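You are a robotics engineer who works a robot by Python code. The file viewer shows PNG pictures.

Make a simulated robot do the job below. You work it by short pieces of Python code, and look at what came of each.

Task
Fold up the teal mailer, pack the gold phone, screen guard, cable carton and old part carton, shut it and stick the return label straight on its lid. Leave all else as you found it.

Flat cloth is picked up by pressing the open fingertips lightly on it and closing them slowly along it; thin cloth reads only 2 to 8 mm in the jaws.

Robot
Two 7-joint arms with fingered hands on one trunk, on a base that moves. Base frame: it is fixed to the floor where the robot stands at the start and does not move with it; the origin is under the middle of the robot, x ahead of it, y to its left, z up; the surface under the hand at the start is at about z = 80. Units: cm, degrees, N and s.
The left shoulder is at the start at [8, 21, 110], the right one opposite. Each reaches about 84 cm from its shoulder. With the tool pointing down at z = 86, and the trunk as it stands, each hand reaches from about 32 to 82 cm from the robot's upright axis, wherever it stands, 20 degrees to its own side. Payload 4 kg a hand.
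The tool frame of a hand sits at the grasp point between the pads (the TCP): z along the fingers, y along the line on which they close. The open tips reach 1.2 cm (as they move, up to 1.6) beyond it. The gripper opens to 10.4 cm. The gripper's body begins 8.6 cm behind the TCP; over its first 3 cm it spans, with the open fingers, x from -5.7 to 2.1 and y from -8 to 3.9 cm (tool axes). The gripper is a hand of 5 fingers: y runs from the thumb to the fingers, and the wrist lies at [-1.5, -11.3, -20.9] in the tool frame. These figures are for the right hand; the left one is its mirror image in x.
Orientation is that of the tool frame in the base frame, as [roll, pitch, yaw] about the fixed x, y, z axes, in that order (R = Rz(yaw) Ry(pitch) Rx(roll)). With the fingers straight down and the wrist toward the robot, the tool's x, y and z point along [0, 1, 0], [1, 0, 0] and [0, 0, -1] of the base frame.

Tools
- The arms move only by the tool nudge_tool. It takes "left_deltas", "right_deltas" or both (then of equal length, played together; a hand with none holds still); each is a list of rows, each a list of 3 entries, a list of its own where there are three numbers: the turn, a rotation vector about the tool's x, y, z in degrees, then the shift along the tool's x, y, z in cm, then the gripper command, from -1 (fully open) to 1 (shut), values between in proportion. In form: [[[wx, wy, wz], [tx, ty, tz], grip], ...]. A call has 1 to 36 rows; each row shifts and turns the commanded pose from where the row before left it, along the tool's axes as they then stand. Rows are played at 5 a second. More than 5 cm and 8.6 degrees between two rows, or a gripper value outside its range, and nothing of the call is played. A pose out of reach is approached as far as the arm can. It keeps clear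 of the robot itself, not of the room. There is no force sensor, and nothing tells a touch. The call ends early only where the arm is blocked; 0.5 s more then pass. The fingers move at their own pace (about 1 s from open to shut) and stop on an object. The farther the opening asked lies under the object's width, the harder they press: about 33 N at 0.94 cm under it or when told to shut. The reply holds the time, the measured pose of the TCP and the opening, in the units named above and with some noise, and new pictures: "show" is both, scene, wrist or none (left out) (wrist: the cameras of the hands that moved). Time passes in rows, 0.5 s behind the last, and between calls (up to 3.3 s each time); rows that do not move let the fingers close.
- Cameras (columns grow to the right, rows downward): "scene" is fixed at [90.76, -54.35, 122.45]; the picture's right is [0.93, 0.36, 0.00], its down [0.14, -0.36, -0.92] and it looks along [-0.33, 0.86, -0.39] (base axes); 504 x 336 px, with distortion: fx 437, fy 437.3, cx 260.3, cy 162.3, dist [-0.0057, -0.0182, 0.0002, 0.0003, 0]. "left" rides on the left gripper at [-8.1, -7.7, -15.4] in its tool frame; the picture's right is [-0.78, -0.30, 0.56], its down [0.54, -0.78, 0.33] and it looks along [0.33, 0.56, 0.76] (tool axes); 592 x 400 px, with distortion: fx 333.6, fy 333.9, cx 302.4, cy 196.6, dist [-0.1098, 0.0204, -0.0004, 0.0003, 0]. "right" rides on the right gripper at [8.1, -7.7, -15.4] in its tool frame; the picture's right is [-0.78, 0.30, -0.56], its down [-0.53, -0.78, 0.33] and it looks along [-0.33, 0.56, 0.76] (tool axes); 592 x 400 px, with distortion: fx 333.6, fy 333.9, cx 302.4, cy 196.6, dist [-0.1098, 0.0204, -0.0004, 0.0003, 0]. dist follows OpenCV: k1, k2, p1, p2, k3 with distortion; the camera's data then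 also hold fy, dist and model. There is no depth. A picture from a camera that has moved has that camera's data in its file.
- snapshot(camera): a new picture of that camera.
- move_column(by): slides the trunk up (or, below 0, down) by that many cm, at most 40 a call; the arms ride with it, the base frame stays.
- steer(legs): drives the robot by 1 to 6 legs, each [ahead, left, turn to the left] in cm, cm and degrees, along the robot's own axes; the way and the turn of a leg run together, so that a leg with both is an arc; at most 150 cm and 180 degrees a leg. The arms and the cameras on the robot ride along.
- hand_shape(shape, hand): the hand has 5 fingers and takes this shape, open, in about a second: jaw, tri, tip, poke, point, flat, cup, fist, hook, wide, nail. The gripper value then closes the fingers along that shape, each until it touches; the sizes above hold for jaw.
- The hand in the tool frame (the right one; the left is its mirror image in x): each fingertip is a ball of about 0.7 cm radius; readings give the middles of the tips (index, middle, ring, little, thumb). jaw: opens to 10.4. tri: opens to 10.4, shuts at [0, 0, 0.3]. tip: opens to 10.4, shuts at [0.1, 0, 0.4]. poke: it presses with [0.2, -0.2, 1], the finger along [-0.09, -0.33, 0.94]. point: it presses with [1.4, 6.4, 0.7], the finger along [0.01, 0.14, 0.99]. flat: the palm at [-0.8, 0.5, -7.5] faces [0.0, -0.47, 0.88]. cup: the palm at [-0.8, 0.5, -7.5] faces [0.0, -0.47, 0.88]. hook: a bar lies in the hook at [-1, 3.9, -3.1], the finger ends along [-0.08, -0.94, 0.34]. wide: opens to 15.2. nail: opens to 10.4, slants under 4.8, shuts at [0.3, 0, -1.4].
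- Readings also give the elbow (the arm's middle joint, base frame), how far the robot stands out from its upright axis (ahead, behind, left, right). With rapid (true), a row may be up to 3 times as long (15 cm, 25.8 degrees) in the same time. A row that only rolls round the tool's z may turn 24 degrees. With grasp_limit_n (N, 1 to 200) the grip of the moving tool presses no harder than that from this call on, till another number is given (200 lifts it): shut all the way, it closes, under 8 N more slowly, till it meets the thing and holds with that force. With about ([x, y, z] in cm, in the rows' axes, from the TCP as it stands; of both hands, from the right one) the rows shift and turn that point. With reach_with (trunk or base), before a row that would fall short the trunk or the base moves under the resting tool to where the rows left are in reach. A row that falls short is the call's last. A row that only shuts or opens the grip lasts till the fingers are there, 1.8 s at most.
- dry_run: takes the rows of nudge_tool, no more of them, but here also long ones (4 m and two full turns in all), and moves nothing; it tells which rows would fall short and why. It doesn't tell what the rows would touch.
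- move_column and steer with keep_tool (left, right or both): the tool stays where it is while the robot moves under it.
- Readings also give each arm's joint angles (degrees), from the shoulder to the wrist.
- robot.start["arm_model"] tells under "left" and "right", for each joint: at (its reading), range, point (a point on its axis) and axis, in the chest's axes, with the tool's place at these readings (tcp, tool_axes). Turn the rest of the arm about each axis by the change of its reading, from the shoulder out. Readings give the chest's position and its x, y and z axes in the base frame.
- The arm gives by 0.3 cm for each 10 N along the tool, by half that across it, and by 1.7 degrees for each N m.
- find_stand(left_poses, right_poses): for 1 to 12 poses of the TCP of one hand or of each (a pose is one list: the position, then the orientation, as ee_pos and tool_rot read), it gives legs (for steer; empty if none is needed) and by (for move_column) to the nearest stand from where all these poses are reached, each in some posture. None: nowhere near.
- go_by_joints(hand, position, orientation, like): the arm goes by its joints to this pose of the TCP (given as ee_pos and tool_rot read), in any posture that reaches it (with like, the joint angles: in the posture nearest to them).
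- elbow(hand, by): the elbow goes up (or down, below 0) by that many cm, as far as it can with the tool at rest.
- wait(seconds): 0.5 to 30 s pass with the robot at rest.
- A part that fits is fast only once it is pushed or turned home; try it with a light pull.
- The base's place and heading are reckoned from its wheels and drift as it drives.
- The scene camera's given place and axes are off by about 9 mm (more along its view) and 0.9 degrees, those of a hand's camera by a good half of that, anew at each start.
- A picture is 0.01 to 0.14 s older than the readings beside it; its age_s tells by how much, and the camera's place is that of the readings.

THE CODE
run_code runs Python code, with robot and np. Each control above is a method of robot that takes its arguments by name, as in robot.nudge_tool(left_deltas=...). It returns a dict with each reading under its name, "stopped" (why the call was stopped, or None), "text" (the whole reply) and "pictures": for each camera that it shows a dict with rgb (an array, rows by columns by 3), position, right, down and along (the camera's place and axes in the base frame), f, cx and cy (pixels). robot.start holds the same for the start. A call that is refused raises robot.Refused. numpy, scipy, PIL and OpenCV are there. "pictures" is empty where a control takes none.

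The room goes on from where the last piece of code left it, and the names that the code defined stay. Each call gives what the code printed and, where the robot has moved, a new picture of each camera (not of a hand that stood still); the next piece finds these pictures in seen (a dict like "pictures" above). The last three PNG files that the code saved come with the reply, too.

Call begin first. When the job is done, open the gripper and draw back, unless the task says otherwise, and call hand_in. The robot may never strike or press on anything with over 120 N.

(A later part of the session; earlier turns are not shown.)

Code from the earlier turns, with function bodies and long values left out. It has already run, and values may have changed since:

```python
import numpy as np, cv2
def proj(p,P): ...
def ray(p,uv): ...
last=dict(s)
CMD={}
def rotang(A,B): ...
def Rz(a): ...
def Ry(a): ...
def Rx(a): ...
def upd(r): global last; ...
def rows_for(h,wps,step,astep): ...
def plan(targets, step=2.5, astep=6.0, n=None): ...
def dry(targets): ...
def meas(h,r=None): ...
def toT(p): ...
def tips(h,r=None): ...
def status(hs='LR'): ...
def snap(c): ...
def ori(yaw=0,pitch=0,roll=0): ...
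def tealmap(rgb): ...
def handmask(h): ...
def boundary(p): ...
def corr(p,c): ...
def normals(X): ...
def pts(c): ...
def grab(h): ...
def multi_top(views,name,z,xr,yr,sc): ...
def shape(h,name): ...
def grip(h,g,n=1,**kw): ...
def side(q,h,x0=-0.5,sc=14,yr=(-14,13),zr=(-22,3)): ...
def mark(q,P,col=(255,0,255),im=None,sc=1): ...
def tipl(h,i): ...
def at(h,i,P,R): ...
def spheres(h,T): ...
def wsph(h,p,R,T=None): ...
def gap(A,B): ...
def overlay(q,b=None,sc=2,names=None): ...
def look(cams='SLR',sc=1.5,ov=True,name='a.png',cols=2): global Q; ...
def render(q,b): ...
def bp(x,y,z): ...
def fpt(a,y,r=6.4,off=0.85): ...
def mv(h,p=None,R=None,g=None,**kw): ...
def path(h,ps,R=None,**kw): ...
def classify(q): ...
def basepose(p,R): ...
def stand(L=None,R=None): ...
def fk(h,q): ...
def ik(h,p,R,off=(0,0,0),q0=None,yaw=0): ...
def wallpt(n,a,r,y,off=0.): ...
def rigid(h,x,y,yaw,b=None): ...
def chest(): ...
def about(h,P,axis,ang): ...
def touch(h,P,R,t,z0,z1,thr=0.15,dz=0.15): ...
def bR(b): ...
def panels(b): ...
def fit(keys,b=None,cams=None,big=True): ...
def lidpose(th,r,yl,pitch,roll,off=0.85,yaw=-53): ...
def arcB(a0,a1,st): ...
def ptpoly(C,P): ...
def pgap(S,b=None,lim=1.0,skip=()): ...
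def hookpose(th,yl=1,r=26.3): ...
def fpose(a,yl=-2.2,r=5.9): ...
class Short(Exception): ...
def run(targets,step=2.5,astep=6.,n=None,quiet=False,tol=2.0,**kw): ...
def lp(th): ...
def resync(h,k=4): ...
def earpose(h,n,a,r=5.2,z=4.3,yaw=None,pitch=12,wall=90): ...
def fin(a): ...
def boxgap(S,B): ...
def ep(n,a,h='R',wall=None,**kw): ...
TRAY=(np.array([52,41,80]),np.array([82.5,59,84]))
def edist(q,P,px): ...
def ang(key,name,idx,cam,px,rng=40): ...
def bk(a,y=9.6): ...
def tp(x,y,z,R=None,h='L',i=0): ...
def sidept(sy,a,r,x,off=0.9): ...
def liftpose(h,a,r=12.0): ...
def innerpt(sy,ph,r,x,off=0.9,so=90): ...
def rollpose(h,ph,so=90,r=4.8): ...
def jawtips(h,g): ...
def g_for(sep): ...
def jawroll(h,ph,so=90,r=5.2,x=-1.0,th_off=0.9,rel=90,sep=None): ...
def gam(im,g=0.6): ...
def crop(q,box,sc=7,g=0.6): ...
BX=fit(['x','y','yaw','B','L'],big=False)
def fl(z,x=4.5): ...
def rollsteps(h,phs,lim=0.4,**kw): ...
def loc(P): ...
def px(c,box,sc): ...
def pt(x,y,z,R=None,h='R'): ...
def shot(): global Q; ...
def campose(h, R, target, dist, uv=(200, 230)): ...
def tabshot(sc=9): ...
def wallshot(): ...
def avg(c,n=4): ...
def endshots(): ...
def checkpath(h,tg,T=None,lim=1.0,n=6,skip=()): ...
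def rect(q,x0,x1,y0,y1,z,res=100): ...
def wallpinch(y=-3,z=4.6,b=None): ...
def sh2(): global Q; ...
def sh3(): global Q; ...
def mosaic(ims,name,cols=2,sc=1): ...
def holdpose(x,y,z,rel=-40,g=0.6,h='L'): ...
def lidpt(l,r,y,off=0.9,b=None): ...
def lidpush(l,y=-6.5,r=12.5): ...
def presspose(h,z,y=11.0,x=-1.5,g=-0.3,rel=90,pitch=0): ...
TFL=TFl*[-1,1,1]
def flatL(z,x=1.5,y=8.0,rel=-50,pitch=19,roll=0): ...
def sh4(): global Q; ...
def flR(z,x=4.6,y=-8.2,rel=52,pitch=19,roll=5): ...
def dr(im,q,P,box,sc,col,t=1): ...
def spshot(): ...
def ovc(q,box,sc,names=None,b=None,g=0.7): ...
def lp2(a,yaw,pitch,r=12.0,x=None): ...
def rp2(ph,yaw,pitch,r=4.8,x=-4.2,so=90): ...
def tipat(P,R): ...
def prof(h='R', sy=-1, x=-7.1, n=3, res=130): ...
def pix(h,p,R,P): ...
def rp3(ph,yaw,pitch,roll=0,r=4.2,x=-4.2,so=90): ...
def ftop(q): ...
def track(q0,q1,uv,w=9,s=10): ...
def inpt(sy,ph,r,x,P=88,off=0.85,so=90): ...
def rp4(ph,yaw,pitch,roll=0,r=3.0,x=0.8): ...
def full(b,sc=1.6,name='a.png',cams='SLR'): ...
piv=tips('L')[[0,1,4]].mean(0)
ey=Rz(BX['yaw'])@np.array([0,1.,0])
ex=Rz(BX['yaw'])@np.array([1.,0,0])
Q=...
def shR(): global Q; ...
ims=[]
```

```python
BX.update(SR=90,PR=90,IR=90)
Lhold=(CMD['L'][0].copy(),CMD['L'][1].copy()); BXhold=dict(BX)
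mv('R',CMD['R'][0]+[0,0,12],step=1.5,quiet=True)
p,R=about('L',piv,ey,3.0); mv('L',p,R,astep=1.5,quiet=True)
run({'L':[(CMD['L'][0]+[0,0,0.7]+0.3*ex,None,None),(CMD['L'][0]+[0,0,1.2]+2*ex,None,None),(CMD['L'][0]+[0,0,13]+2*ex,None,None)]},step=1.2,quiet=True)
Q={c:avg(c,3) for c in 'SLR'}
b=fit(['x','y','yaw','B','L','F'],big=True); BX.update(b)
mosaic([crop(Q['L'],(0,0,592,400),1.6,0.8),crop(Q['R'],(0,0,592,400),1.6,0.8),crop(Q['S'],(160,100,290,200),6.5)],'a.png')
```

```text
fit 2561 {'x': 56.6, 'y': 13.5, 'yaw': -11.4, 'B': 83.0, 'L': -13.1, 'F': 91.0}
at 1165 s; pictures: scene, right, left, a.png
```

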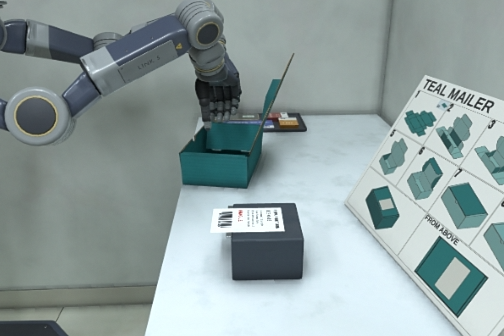

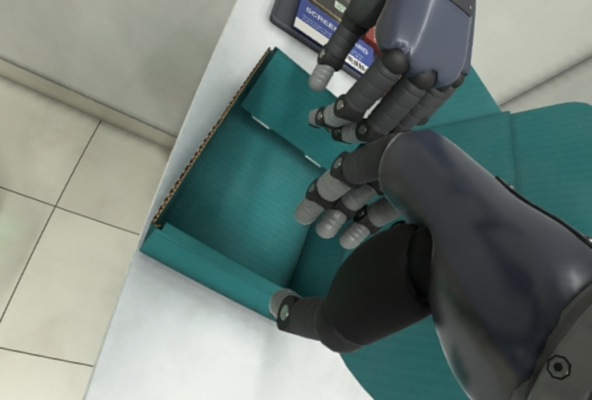

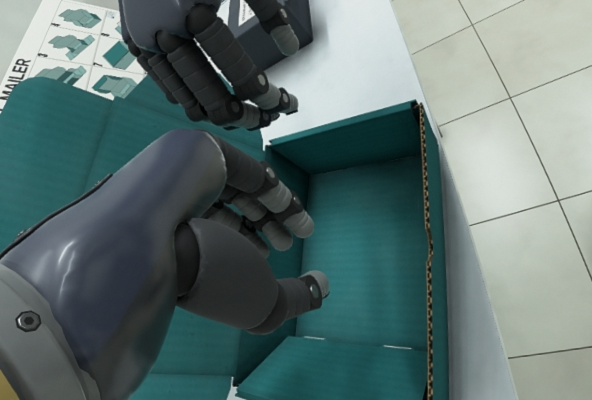

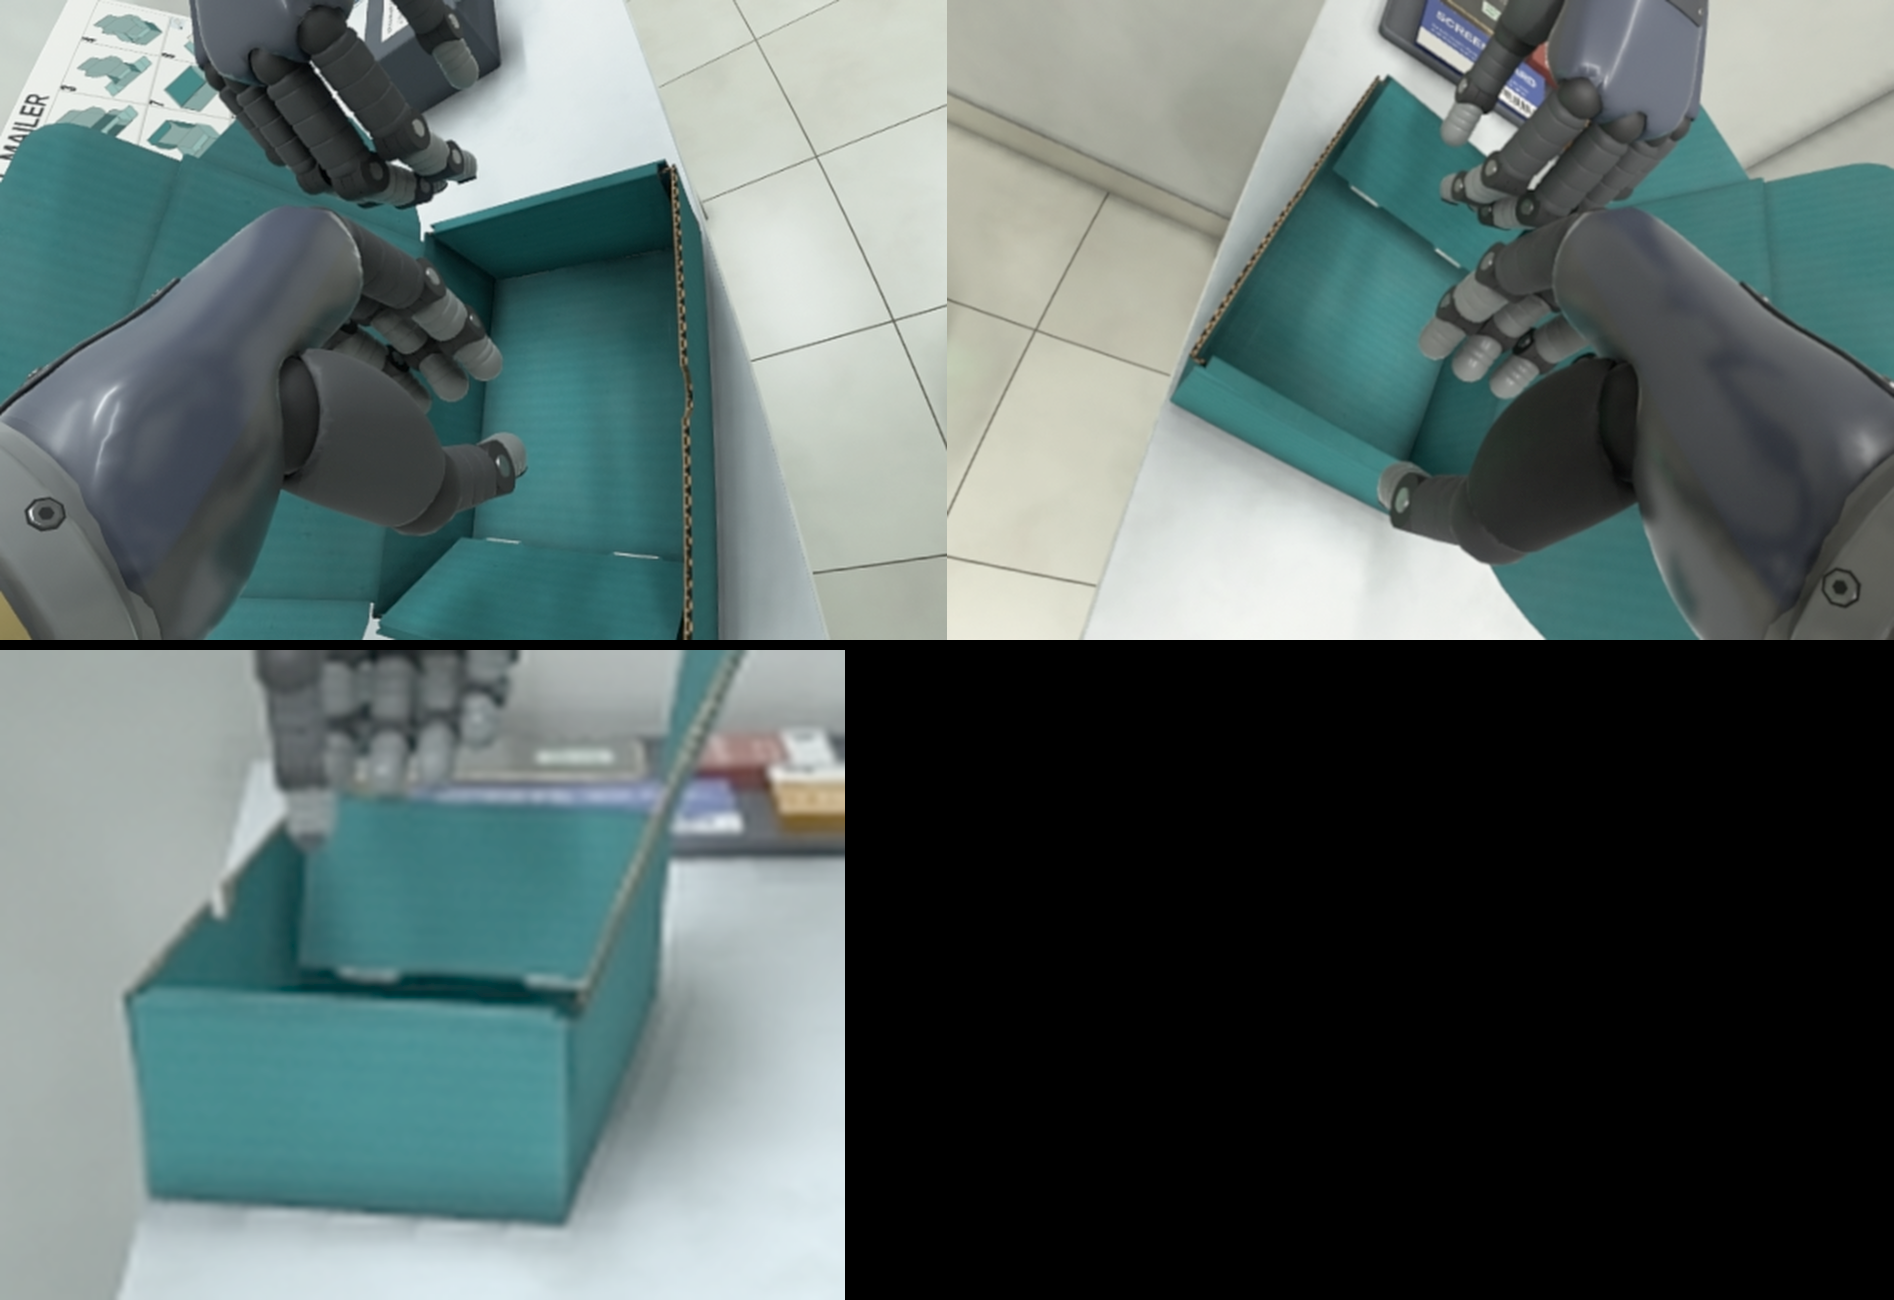

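```python
mv('L',bp(-2,13,15),step=2.5,quiet=True)
r=upd(robot.steer(legs=[[7,0,0]],keep_tool='both')); print(r['stopped'],r['robot x, y, heading'])
resync('L',2); resync('R',2)
shape('L','flat'); grip('L',1.0,n=2); grip('R',0.6,n=3)
Q={c:avg(c,2) for c in 'SLR'}
b=fit(['x','y','yaw','B','L'],big=True,cams='LR'); BX.update(b)
hR=holdpose(-2.5,-4.0,1.1,rel=62); SR_=wsph('R',*hR[:2]); print(pgap(SR_,lim=2.5),pgap(SR_,{**BX,'PL':90,'IL':20,'SL':83},lim=2.5))
for rel,x,y in((-55,2.5,7.25),(-65,1.5,6.5),(-72,1.0,6.5),(-80,0.3,6.8)):
    p,R,g=flatL(6.6,x=x,y=y,rel=rel,pitch=16,roll=-4); S=wsph('L',p,R)
    print(rel,loc(p+TFL@R.T).tolist(),gap(S,SR_),pgap(S,skip=('SL','PL','IL','FL','BL')),ik('L',p,R),boxgap(S,TRAY))
```

```text
None [-2.53, -0.91, 24.0]
fit 2901 {'x': 56.8, 'y': 13.8, 'yaw': -11.5, 'B': 83.6, 'L': -14.3}
{'base': (-0.2, 'ix5'), 'F': (1.2, 'th2'), 'FR': (2.0, 'th2'), 'SR': (2.3, 'th2'), 'PR': (2.3, 'th1'), 'IR': (1.7, 'th2')} {'base': (-0.2, 'ix5'), 'F': (1.2, 'th2'), 'FR': (2.0, 'th2'), 'SR': (2.3, 'th2'), 'PR': (2.3, 'th1'), 'IR': (1.7, 'th2')}
-55 [[0.02, 6.8, 6.97], [2.5, 7.25, 6.6], [3.82, 9.3, 6.54], [4.39, 12.56, 7.07], [-4.69, 8.92, 8.05]] (np.float64(5.0), (21, 18)) {'F': (0.9, 'th2')} (0.0, [47, 56, -45, 50, 89, -88, -78], [23.0, 39.0, 95.0], [52.0, 45.0, 99.0]) (6.6, 'fl1')
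-65 [[-1.02, 6.48, 6.97], [1.5, 6.5, 6.6], [3.16, 8.29, 6.54], [4.28, 11.4, 7.07], [-5.29, 9.4, 8.05]] (np.float64(4.6), (21, 18)) {'F': (0.7, 'th3')} (0.0, [41, 62, -44, 36, 92, -95, -89], [26.0, 39.0, 97.0], [55.0, 46.0, 99.0]) (6.5, 'fl1')
-72 [[-1.5, 6.79, 6.97], [1.0, 6.5, 6.6], [2.86, 8.07, 6.54], [4.36, 11.03, 7.07], [-5.39, 10.2, 8.05]] (np.float64(4.9), (27, 18)) {'F': (0.6, 'th3')} (0.0, [34, 69, -44, 21, 92, -100, -100], [29.0, 37.0, 100.0], [58.0, 46.0, 99.0]) (6.4, 'tb1')
-80 [[-2.14, 7.44, 6.97], [0.3, 6.8, 6.6], [2.37, 8.1, 6.54], [4.26, 10.81, 7.07], [-5.51, 11.35, 8.05]] (np.float64(5.0), (27, 18)) {'F': (0.6, 'th3')} (1.1, [31, 73, -46, 12, 92, -103, -110], [31.0, 36.0, 102.0], [59.0, 46.0, 99.0]) (5.8, 'tb1')
at 1181 s; pictures: scene, right, left
```

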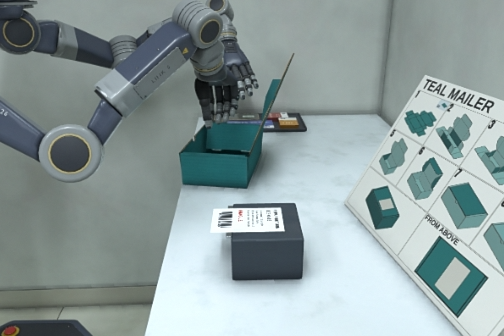

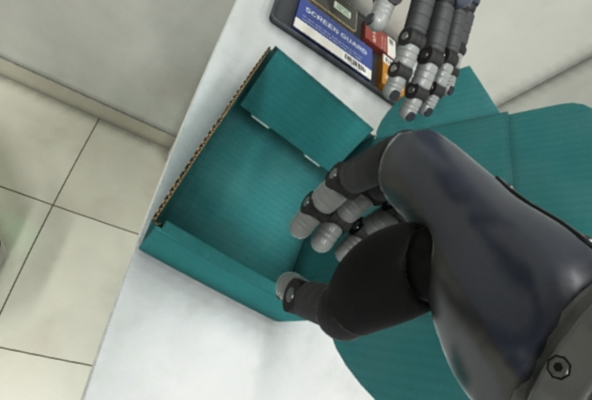

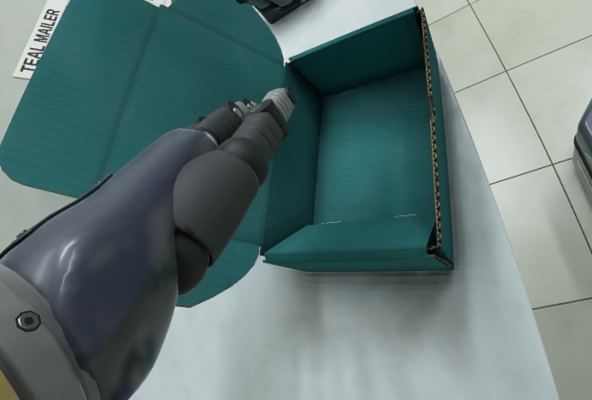

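```python
FK=dict(rel=-62,roll=-4,pitch=16,x=2.0)
tg=[holdpose(-2.5,-4.0,14,rel=62),holdpose(-2.5,-4.0,2.4,rel=62)]
checkpath('R',tg); 
run({'R':tg},step=2.0,quiet=True)
tl=[flatL(11,y=5.0,**FK),flatL(8.0,y=5.0,**FK)]; checkpath('L',tl)
run({'L':tl},step=1.5,quiet=True)
q0=avg('L',2)
run({'R':[holdpose(-4.0,-4.0,2.0,rel=62),holdpose(-4.0,-4.0,1.0,rel=62)]},step=0.4)
q=avg('L',2)
Q={'L':q,'R':avg('R',2),'S':grab('S')}
uT=proj(q,bp(-7.45,1.3,7.5))[0].astype(int); uF=proj(q,bp(-7.6,11.6,0))[0].astype(int); print(uT,uF,track(q0,q,uT,w=7),track(q0,q,uF,w=6))
mosaic([crop(Q['L'],(0,0,592,400),1.6,0.8),crop(Q['R'],(0,0,592,400),1.6,0.8)],'a.png')
```

```text
{} minz 93.1 disp 21.7 tray 29.0 other 2.0 (0.0, [-15, 61, -24, 72, 30, -90, -6], [31.0, -16.0, 96.0], [48.0, 1.0, 115.0])
{} minz 81.5 disp 22.6 tray 25.7 other 2.4 (0.0, [-14, 47, -26, 70, 26, -76, -10], [27.0, -17.0, 90.0], [48.0, 1.0, 103.0])
{} minz 90.3 disp 37.5 tray 11.1 other 4.4 (0.0, [44, 62, -44, 50, 92, -95, -76], [25.0, 40.0, 96.0], [54.0, 44.0, 103.0])
{'PL': (0.5, 'lt5'), 'IL': (0.5, 'lt5'), 'BL': (0.7, 'lt5')} minz 87.3 disp 37.8 tray 8.3 other 3.2 (0.0, [43, 60, -45, 47, 91, -93, -80], [25.0, 39.0, 96.0], [54.0, 44.0, 100.0])
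R pos [51.91 10.5  81.46] err [-0.18 -0.15  0.31] aerr 0.3 open 2.11 j [-13, 44, -28, 74, 26, -76, -8] elb [ 24. -18.  89.]
[354  48] [388 253] (np.float64(-1.25), np.float64(5.5), 0.83) (np.float64(0.0), np.float64(1.25), 1.0)
at 1187 s; pictures: scene, right, left, a.png
```

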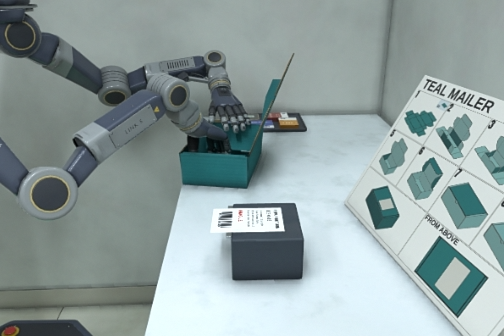

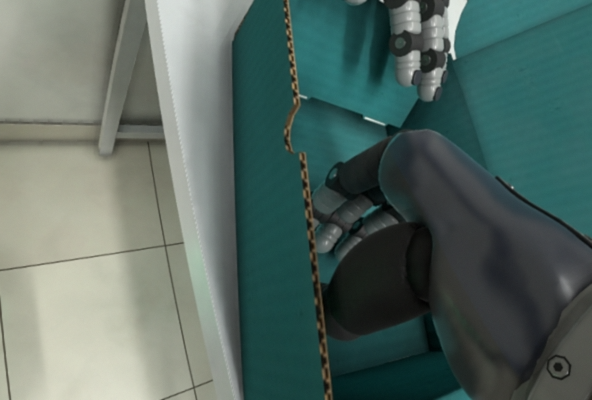

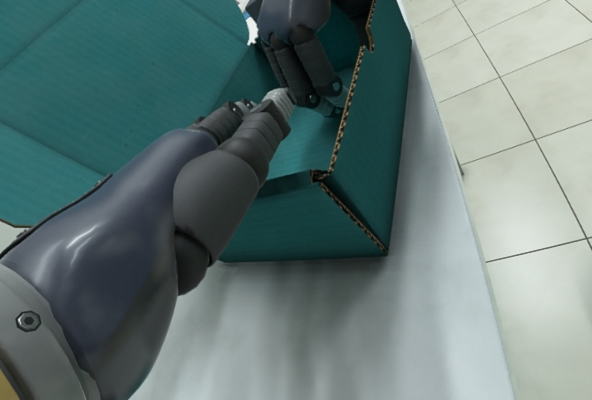

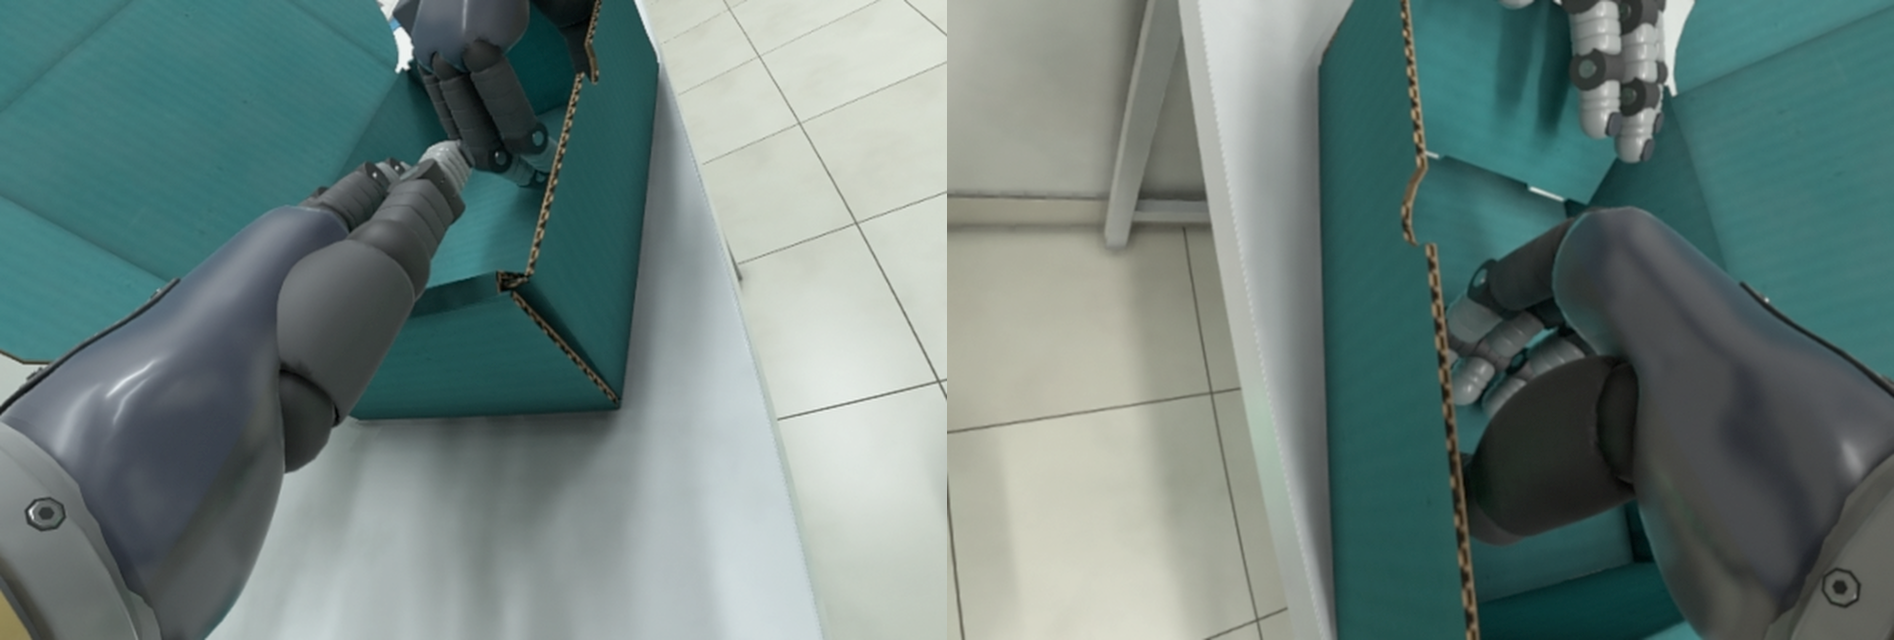

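```python
mv('R',CMD['R'][0]+[0,0,-0.3],step=0.3,quiet=True)
ims=[]
def tabpos(q):
    # pale capsule (back tab) pixel -> ray in box frame
    im=q['rgb'].astype(float); m=(im.min(2)>150)&(im[...,1]-im[...,0]<35)
    U=proj(q,np.array([bp(3.9,y,z) for y in(3,11) for z in (0,7)])); return U
def shL():
    global Q
    Q={c:avg(c,2) for c in 'LR'}
    u=proj(Q['L'],bp(-7.1,11.6,7.6))[0].astype(int)
    ims.extend([crop(Q['L'],(u[0]-35,u[1]-35,u[0]+35,u[1]+30),7),crop(Q['R'],(270,0,470,185),2.46)])
    print(np.round((meas('L')[0]-CMD['L'][0])@Rz(BX['yaw']),2),'aerr %.1f'%rotang(meas('L')[1],CMD['L'][1]),'R',np.round((meas('R')[0]-CMD['R'][0])@Rz(BX['yaw']),2),loc(tips('L'))[:,2].tolist())
for z,y in((7.2,5.0),(6.8,5.2),(6.6,5.7),(6.5,6.2)):
    mv('L',*flatL(z,y=y,**FK),step=0.3,quiet=True); shL()
mosaic(ims,'a.png',cols=4)
```

```text
[0.19 0.   0.22] aerr 0.6 R [-0.12 -0.17  0.61] [7.64, 7.52, 7.35, 7.97, 9.05]
[ 0.01 -0.14  0.02] aerr 0.5 R [-0.12 -0.15  0.61] [7.02, 6.9, 6.73, 7.63, 8.45]
[-0.05 -0.1   0.19] aerr 0.6 R [0.02 0.01 0.66] [6.99, 6.87, 6.71, 7.76, 8.42]
[ 0.28 -0.19  0.42] aerr 1.5 R [ 0.04 -0.    0.73] [7.17, 7.08, 6.94, 7.81, 8.53]
at 1191 s; pictures: scene, left, a.png
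```

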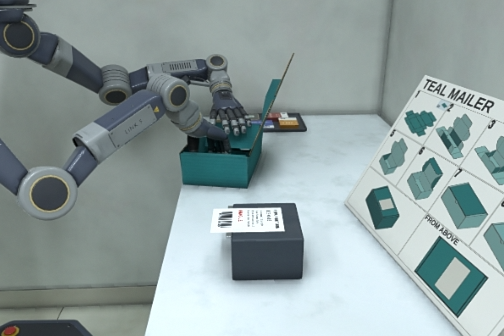

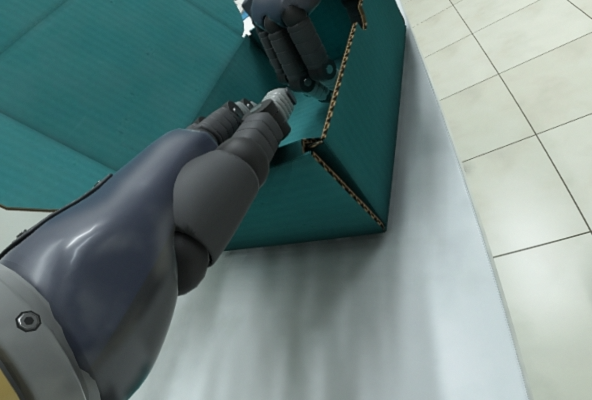

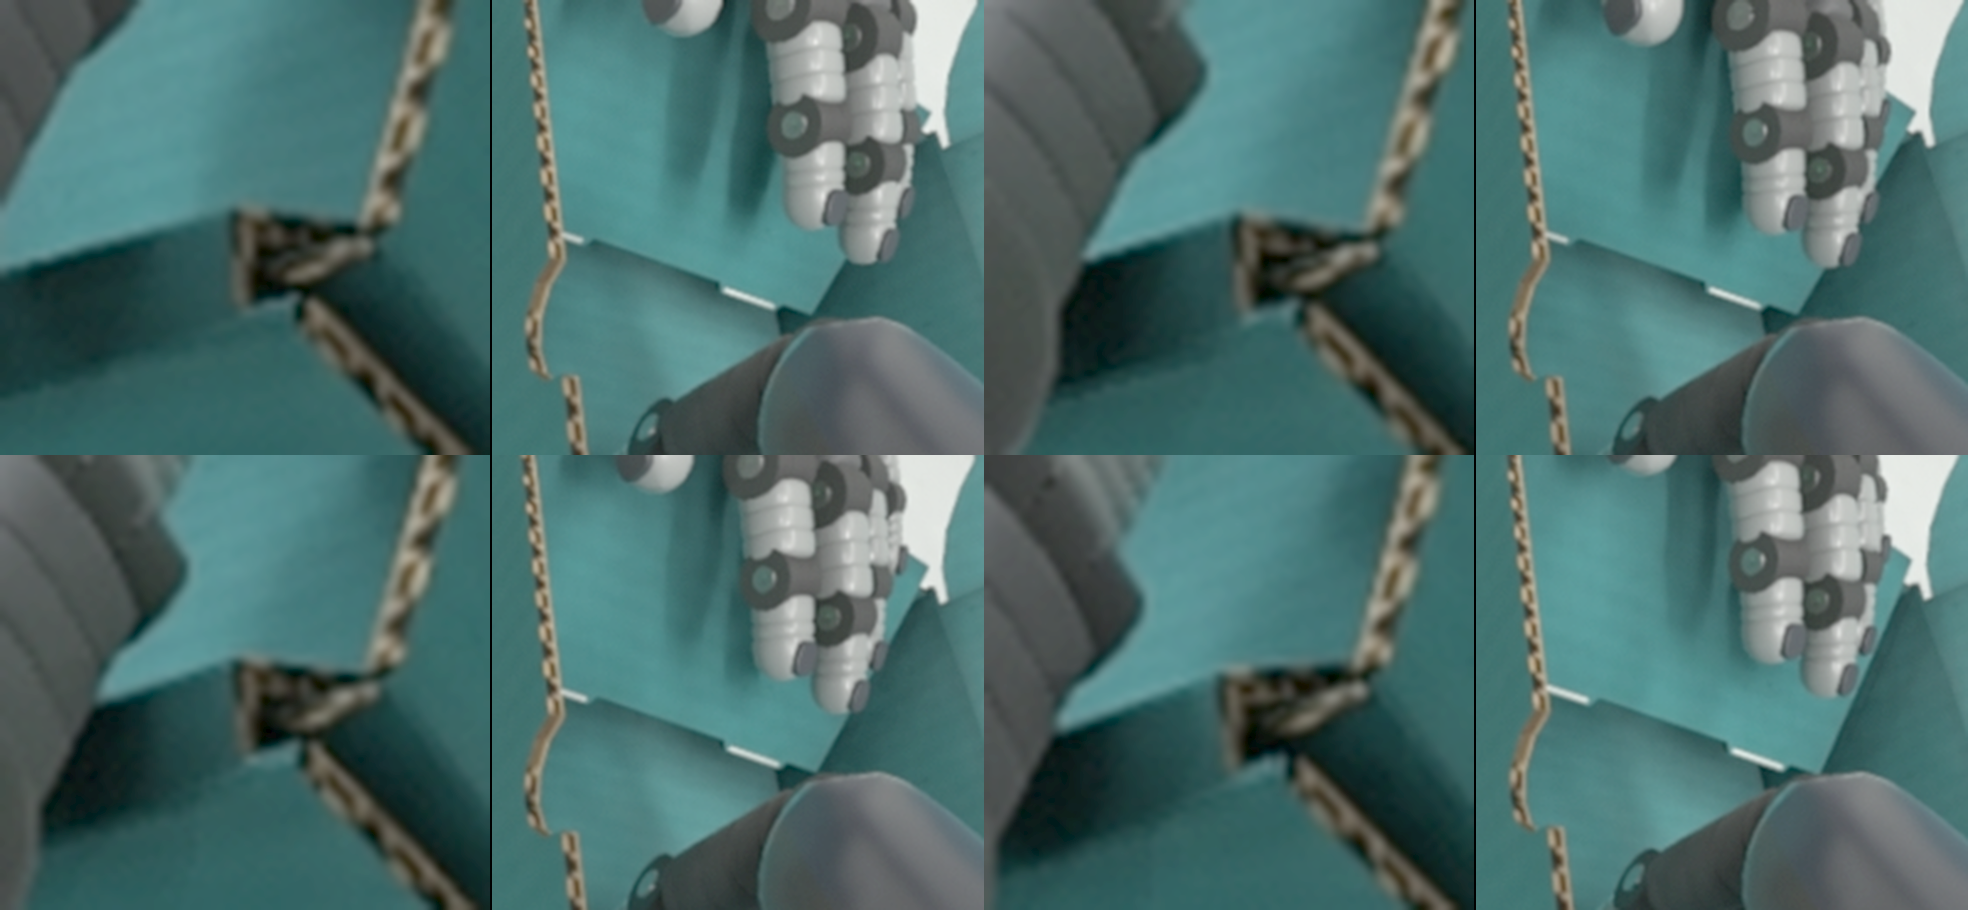

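```python
ims=[]
for z,y in((6.2,6.5),(6.1,6.9),(5.9,7.2),(5.6,7.3)):
    mv('L',*flatL(z,y=y,**FK),step=0.2,quiet=True); shL()
mosaic(ims,'a.png',cols=4)
```

```text
[ 0.09 -0.48  0.8 ] aerr 2.4 R [ 0.05 -0.    0.74] [7.27, 7.21, 7.09, 7.87, 8.57]
[ 0.13 -0.47  0.87] aerr 2.9 R [0.07 0.   0.77] [7.28, 7.24, 7.13, 7.82, 8.54]
[ 0.15 -0.51  0.95] aerr 3.1 R [ 0.07 -0.05  0.75] [7.2, 7.17, 7.06, 7.89, 8.43]
[ 0.27 -0.49  1.18] aerr 3.6 R [ 0.01 -0.16  0.71] [7.15, 7.14, 7.04, 7.93, 8.36]
at 1195 s; pictures: scene, left, a.png
```

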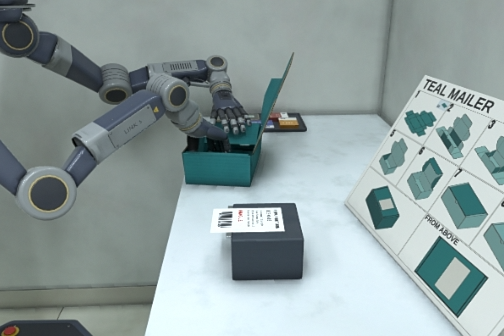

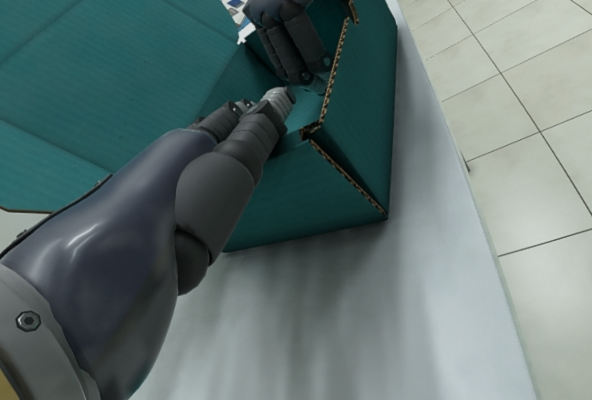

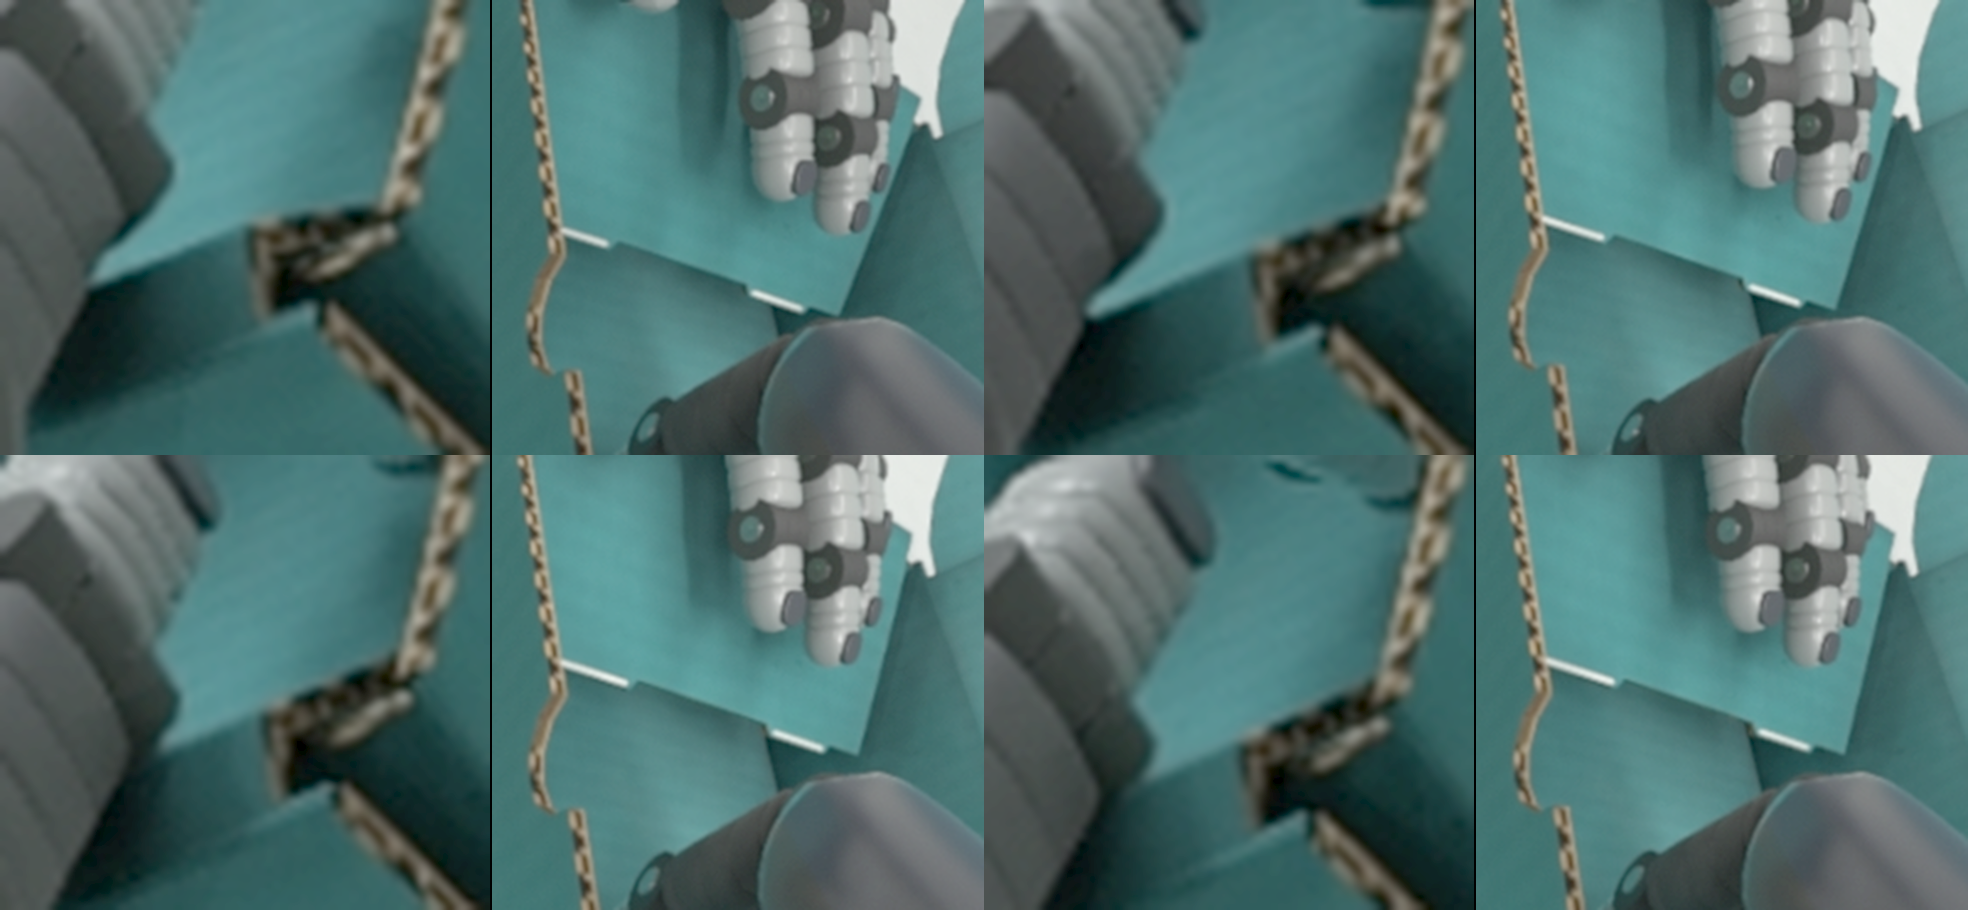

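```python
Q={c:avg(c,3) for c in 'SLR'}
b=fit(['x','y','yaw','B','F','SL'],b={**BX,'F':86,'SL':85,'PL':60,'IL':70},big=True); BX.update(b)
ex=Rz(BX['yaw'])@np.array([1.,0,0]); ey=Rz(BX['yaw'])@np.array([0,1.,0])
def prof2(q,y0,y1,z0,z1,x=-7.1,res=120):
    ys=np.arange(y1,y0,-1/res); zs=np.arange(z1,z0,-1/res)
    Y,Z=np.meshgrid(ys,zs); P=np.stack([np.full_like(Y,x),Y,Z],-1).reshape(-1,3)@Rz(BX['yaw']).T+bp(0,0,0)
    u=proj(q,P).reshape(*Y.shape,2).astype(np.float32)
    return gam(cv2.remap(q['rgb'],u[...,0],u[...,1],cv2.INTER_LANCZOS4),0.65)
print(loc(Q['L']['position']),loc(tips('L')))
mosaic([prof2(Q['L'],8.5,14,4.5,9.5),ovc(Q['R'],(200,0,500,200),3,['IL','PL','SL']),ovc(Q['L'],(200,60,420,260),3,['IL','PL','SL','F']),ovc(Q['S'],(170,90,290,195),6,['IL','PL','SL'])],'a.png')
```

```text
fit 2857 {'x': 57.0, 'y': 14.5, 'yaw': -9.8, 'B': 83.7, 'F': 89.8, 'SL': 81.8}
[-15.3   22.37  14.29] [[-0.66  5.88  7.15]
 [ 1.74  5.82  7.14]
 [ 3.41  7.6   7.04]
 [ 4.59 10.66  7.93]
 [-5.08  8.76  8.36]]
at 1195 s; pictures: a.png
```

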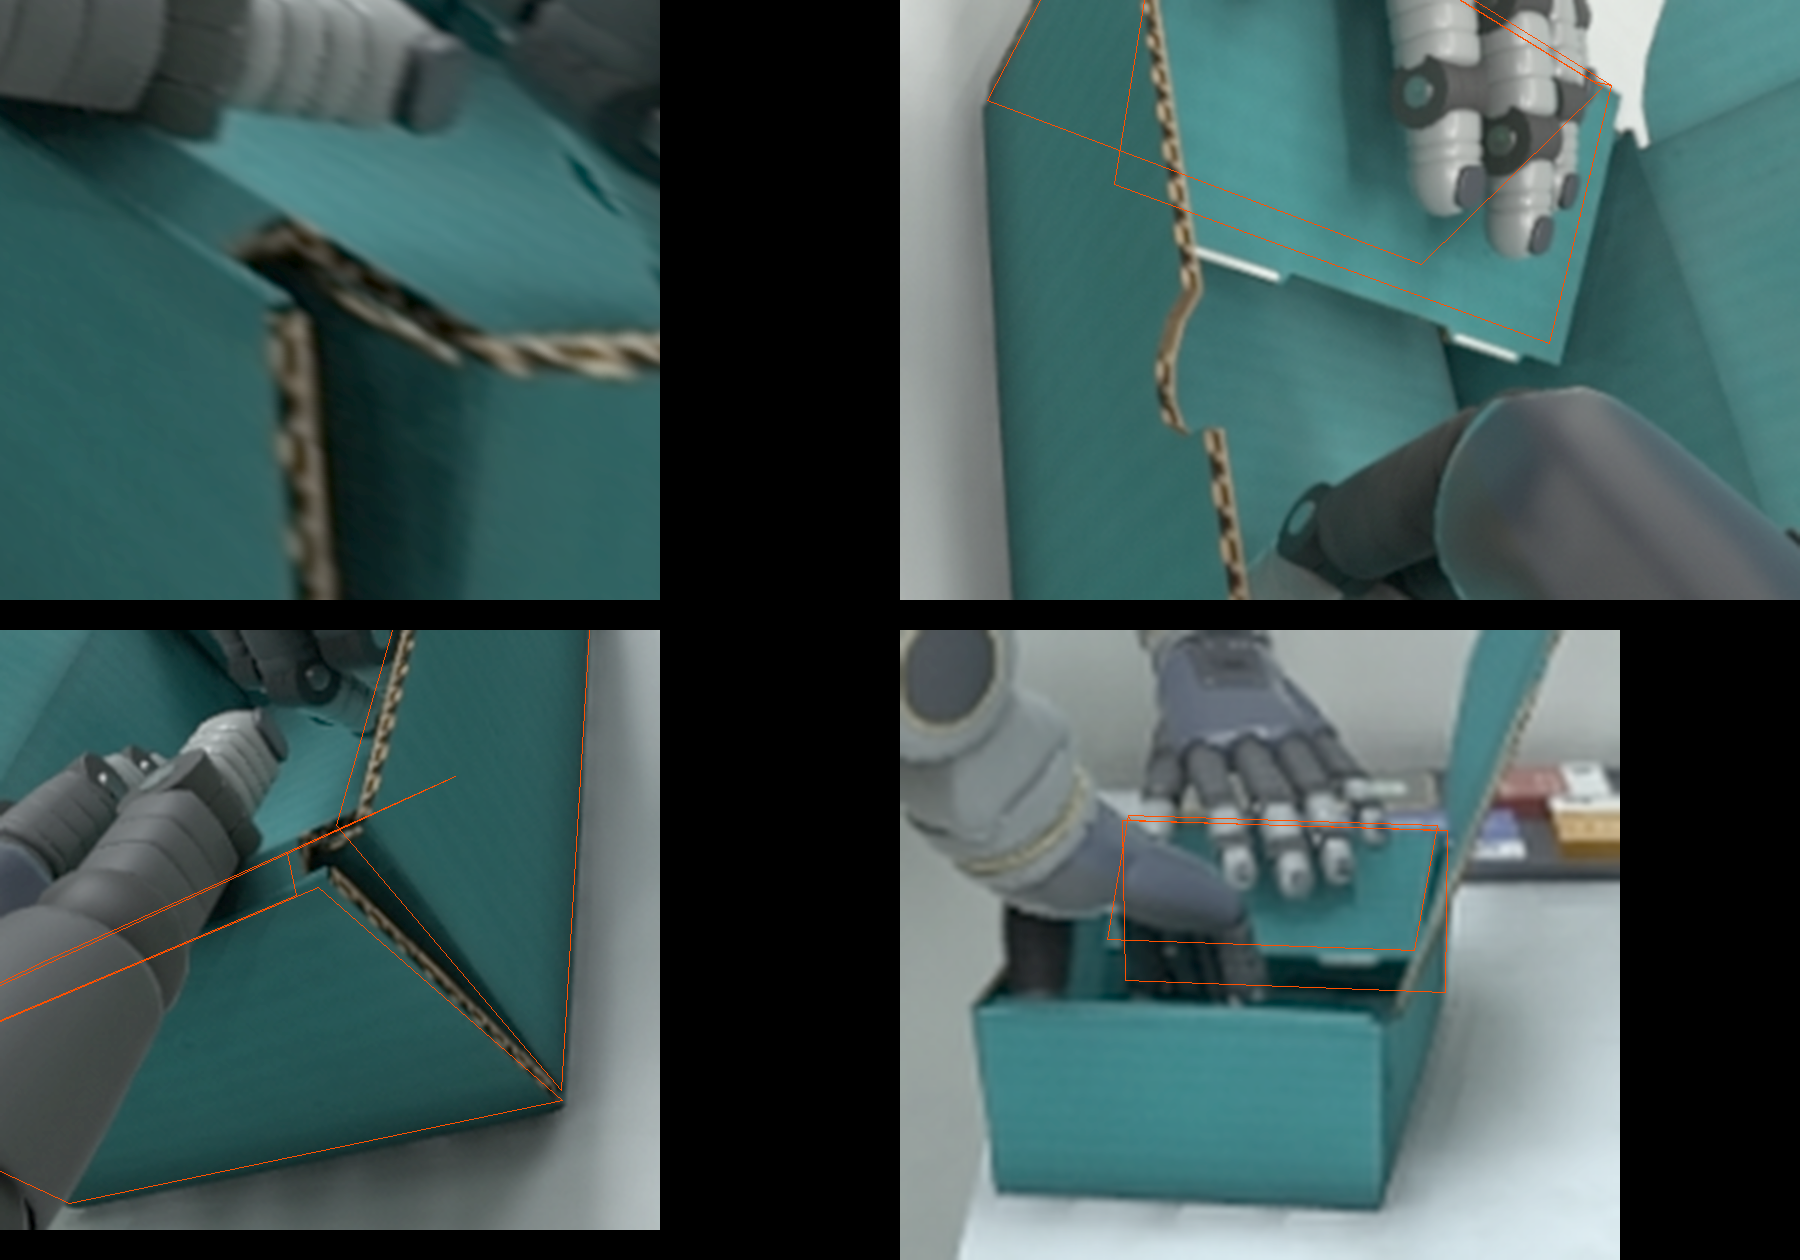

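```python
pL=CMD['L'][0].copy()
run({'L':[(pL+[0,0,0.7]-0.4*ey,None,None),(pL+[0,0,1.4]-0.8*ey,None,None),(pL+[0,0,3.0]-0.8*ey,None,None)]},step=0.3,quiet=True)
pR=CMD['R'][0].copy()
run({'R':[(pR+[0,0,0.9],None,None),(pR+[0,0,1.5]+1.5*ex,None,None),(pR+[0,0,12]+1.5*ex,None,None)]},step=1.0,quiet=True)
Q={c:avg(c,3) for c in 'SLR'}
b=fit(['x','y','yaw','B','F','SL'],b={**BX,'F':90,'SL':87,'PL':52,'IL':84},big=True); BX.update(b)
mosaic([prof2(Q['L'],8.5,14,4.5,9.5),ovc(Q['R'],(100,0,450,250),2.6,['IL','PL','SL']),ovc(Q['L'],(200,60,420,280),2.8,['IL','PL','SL','F']),ovc(Q['S'],(170,90,290,195),6,['IL','PL','SL'])],'a.png')
```

```text
fit 4051 {'x': 57.0, 'y': 14.5, 'yaw': -9.3, 'B': 84.3, 'F': 92.6, 'SL': 86.6}
at 1202 s; pictures: scene, right, left, a.png
```

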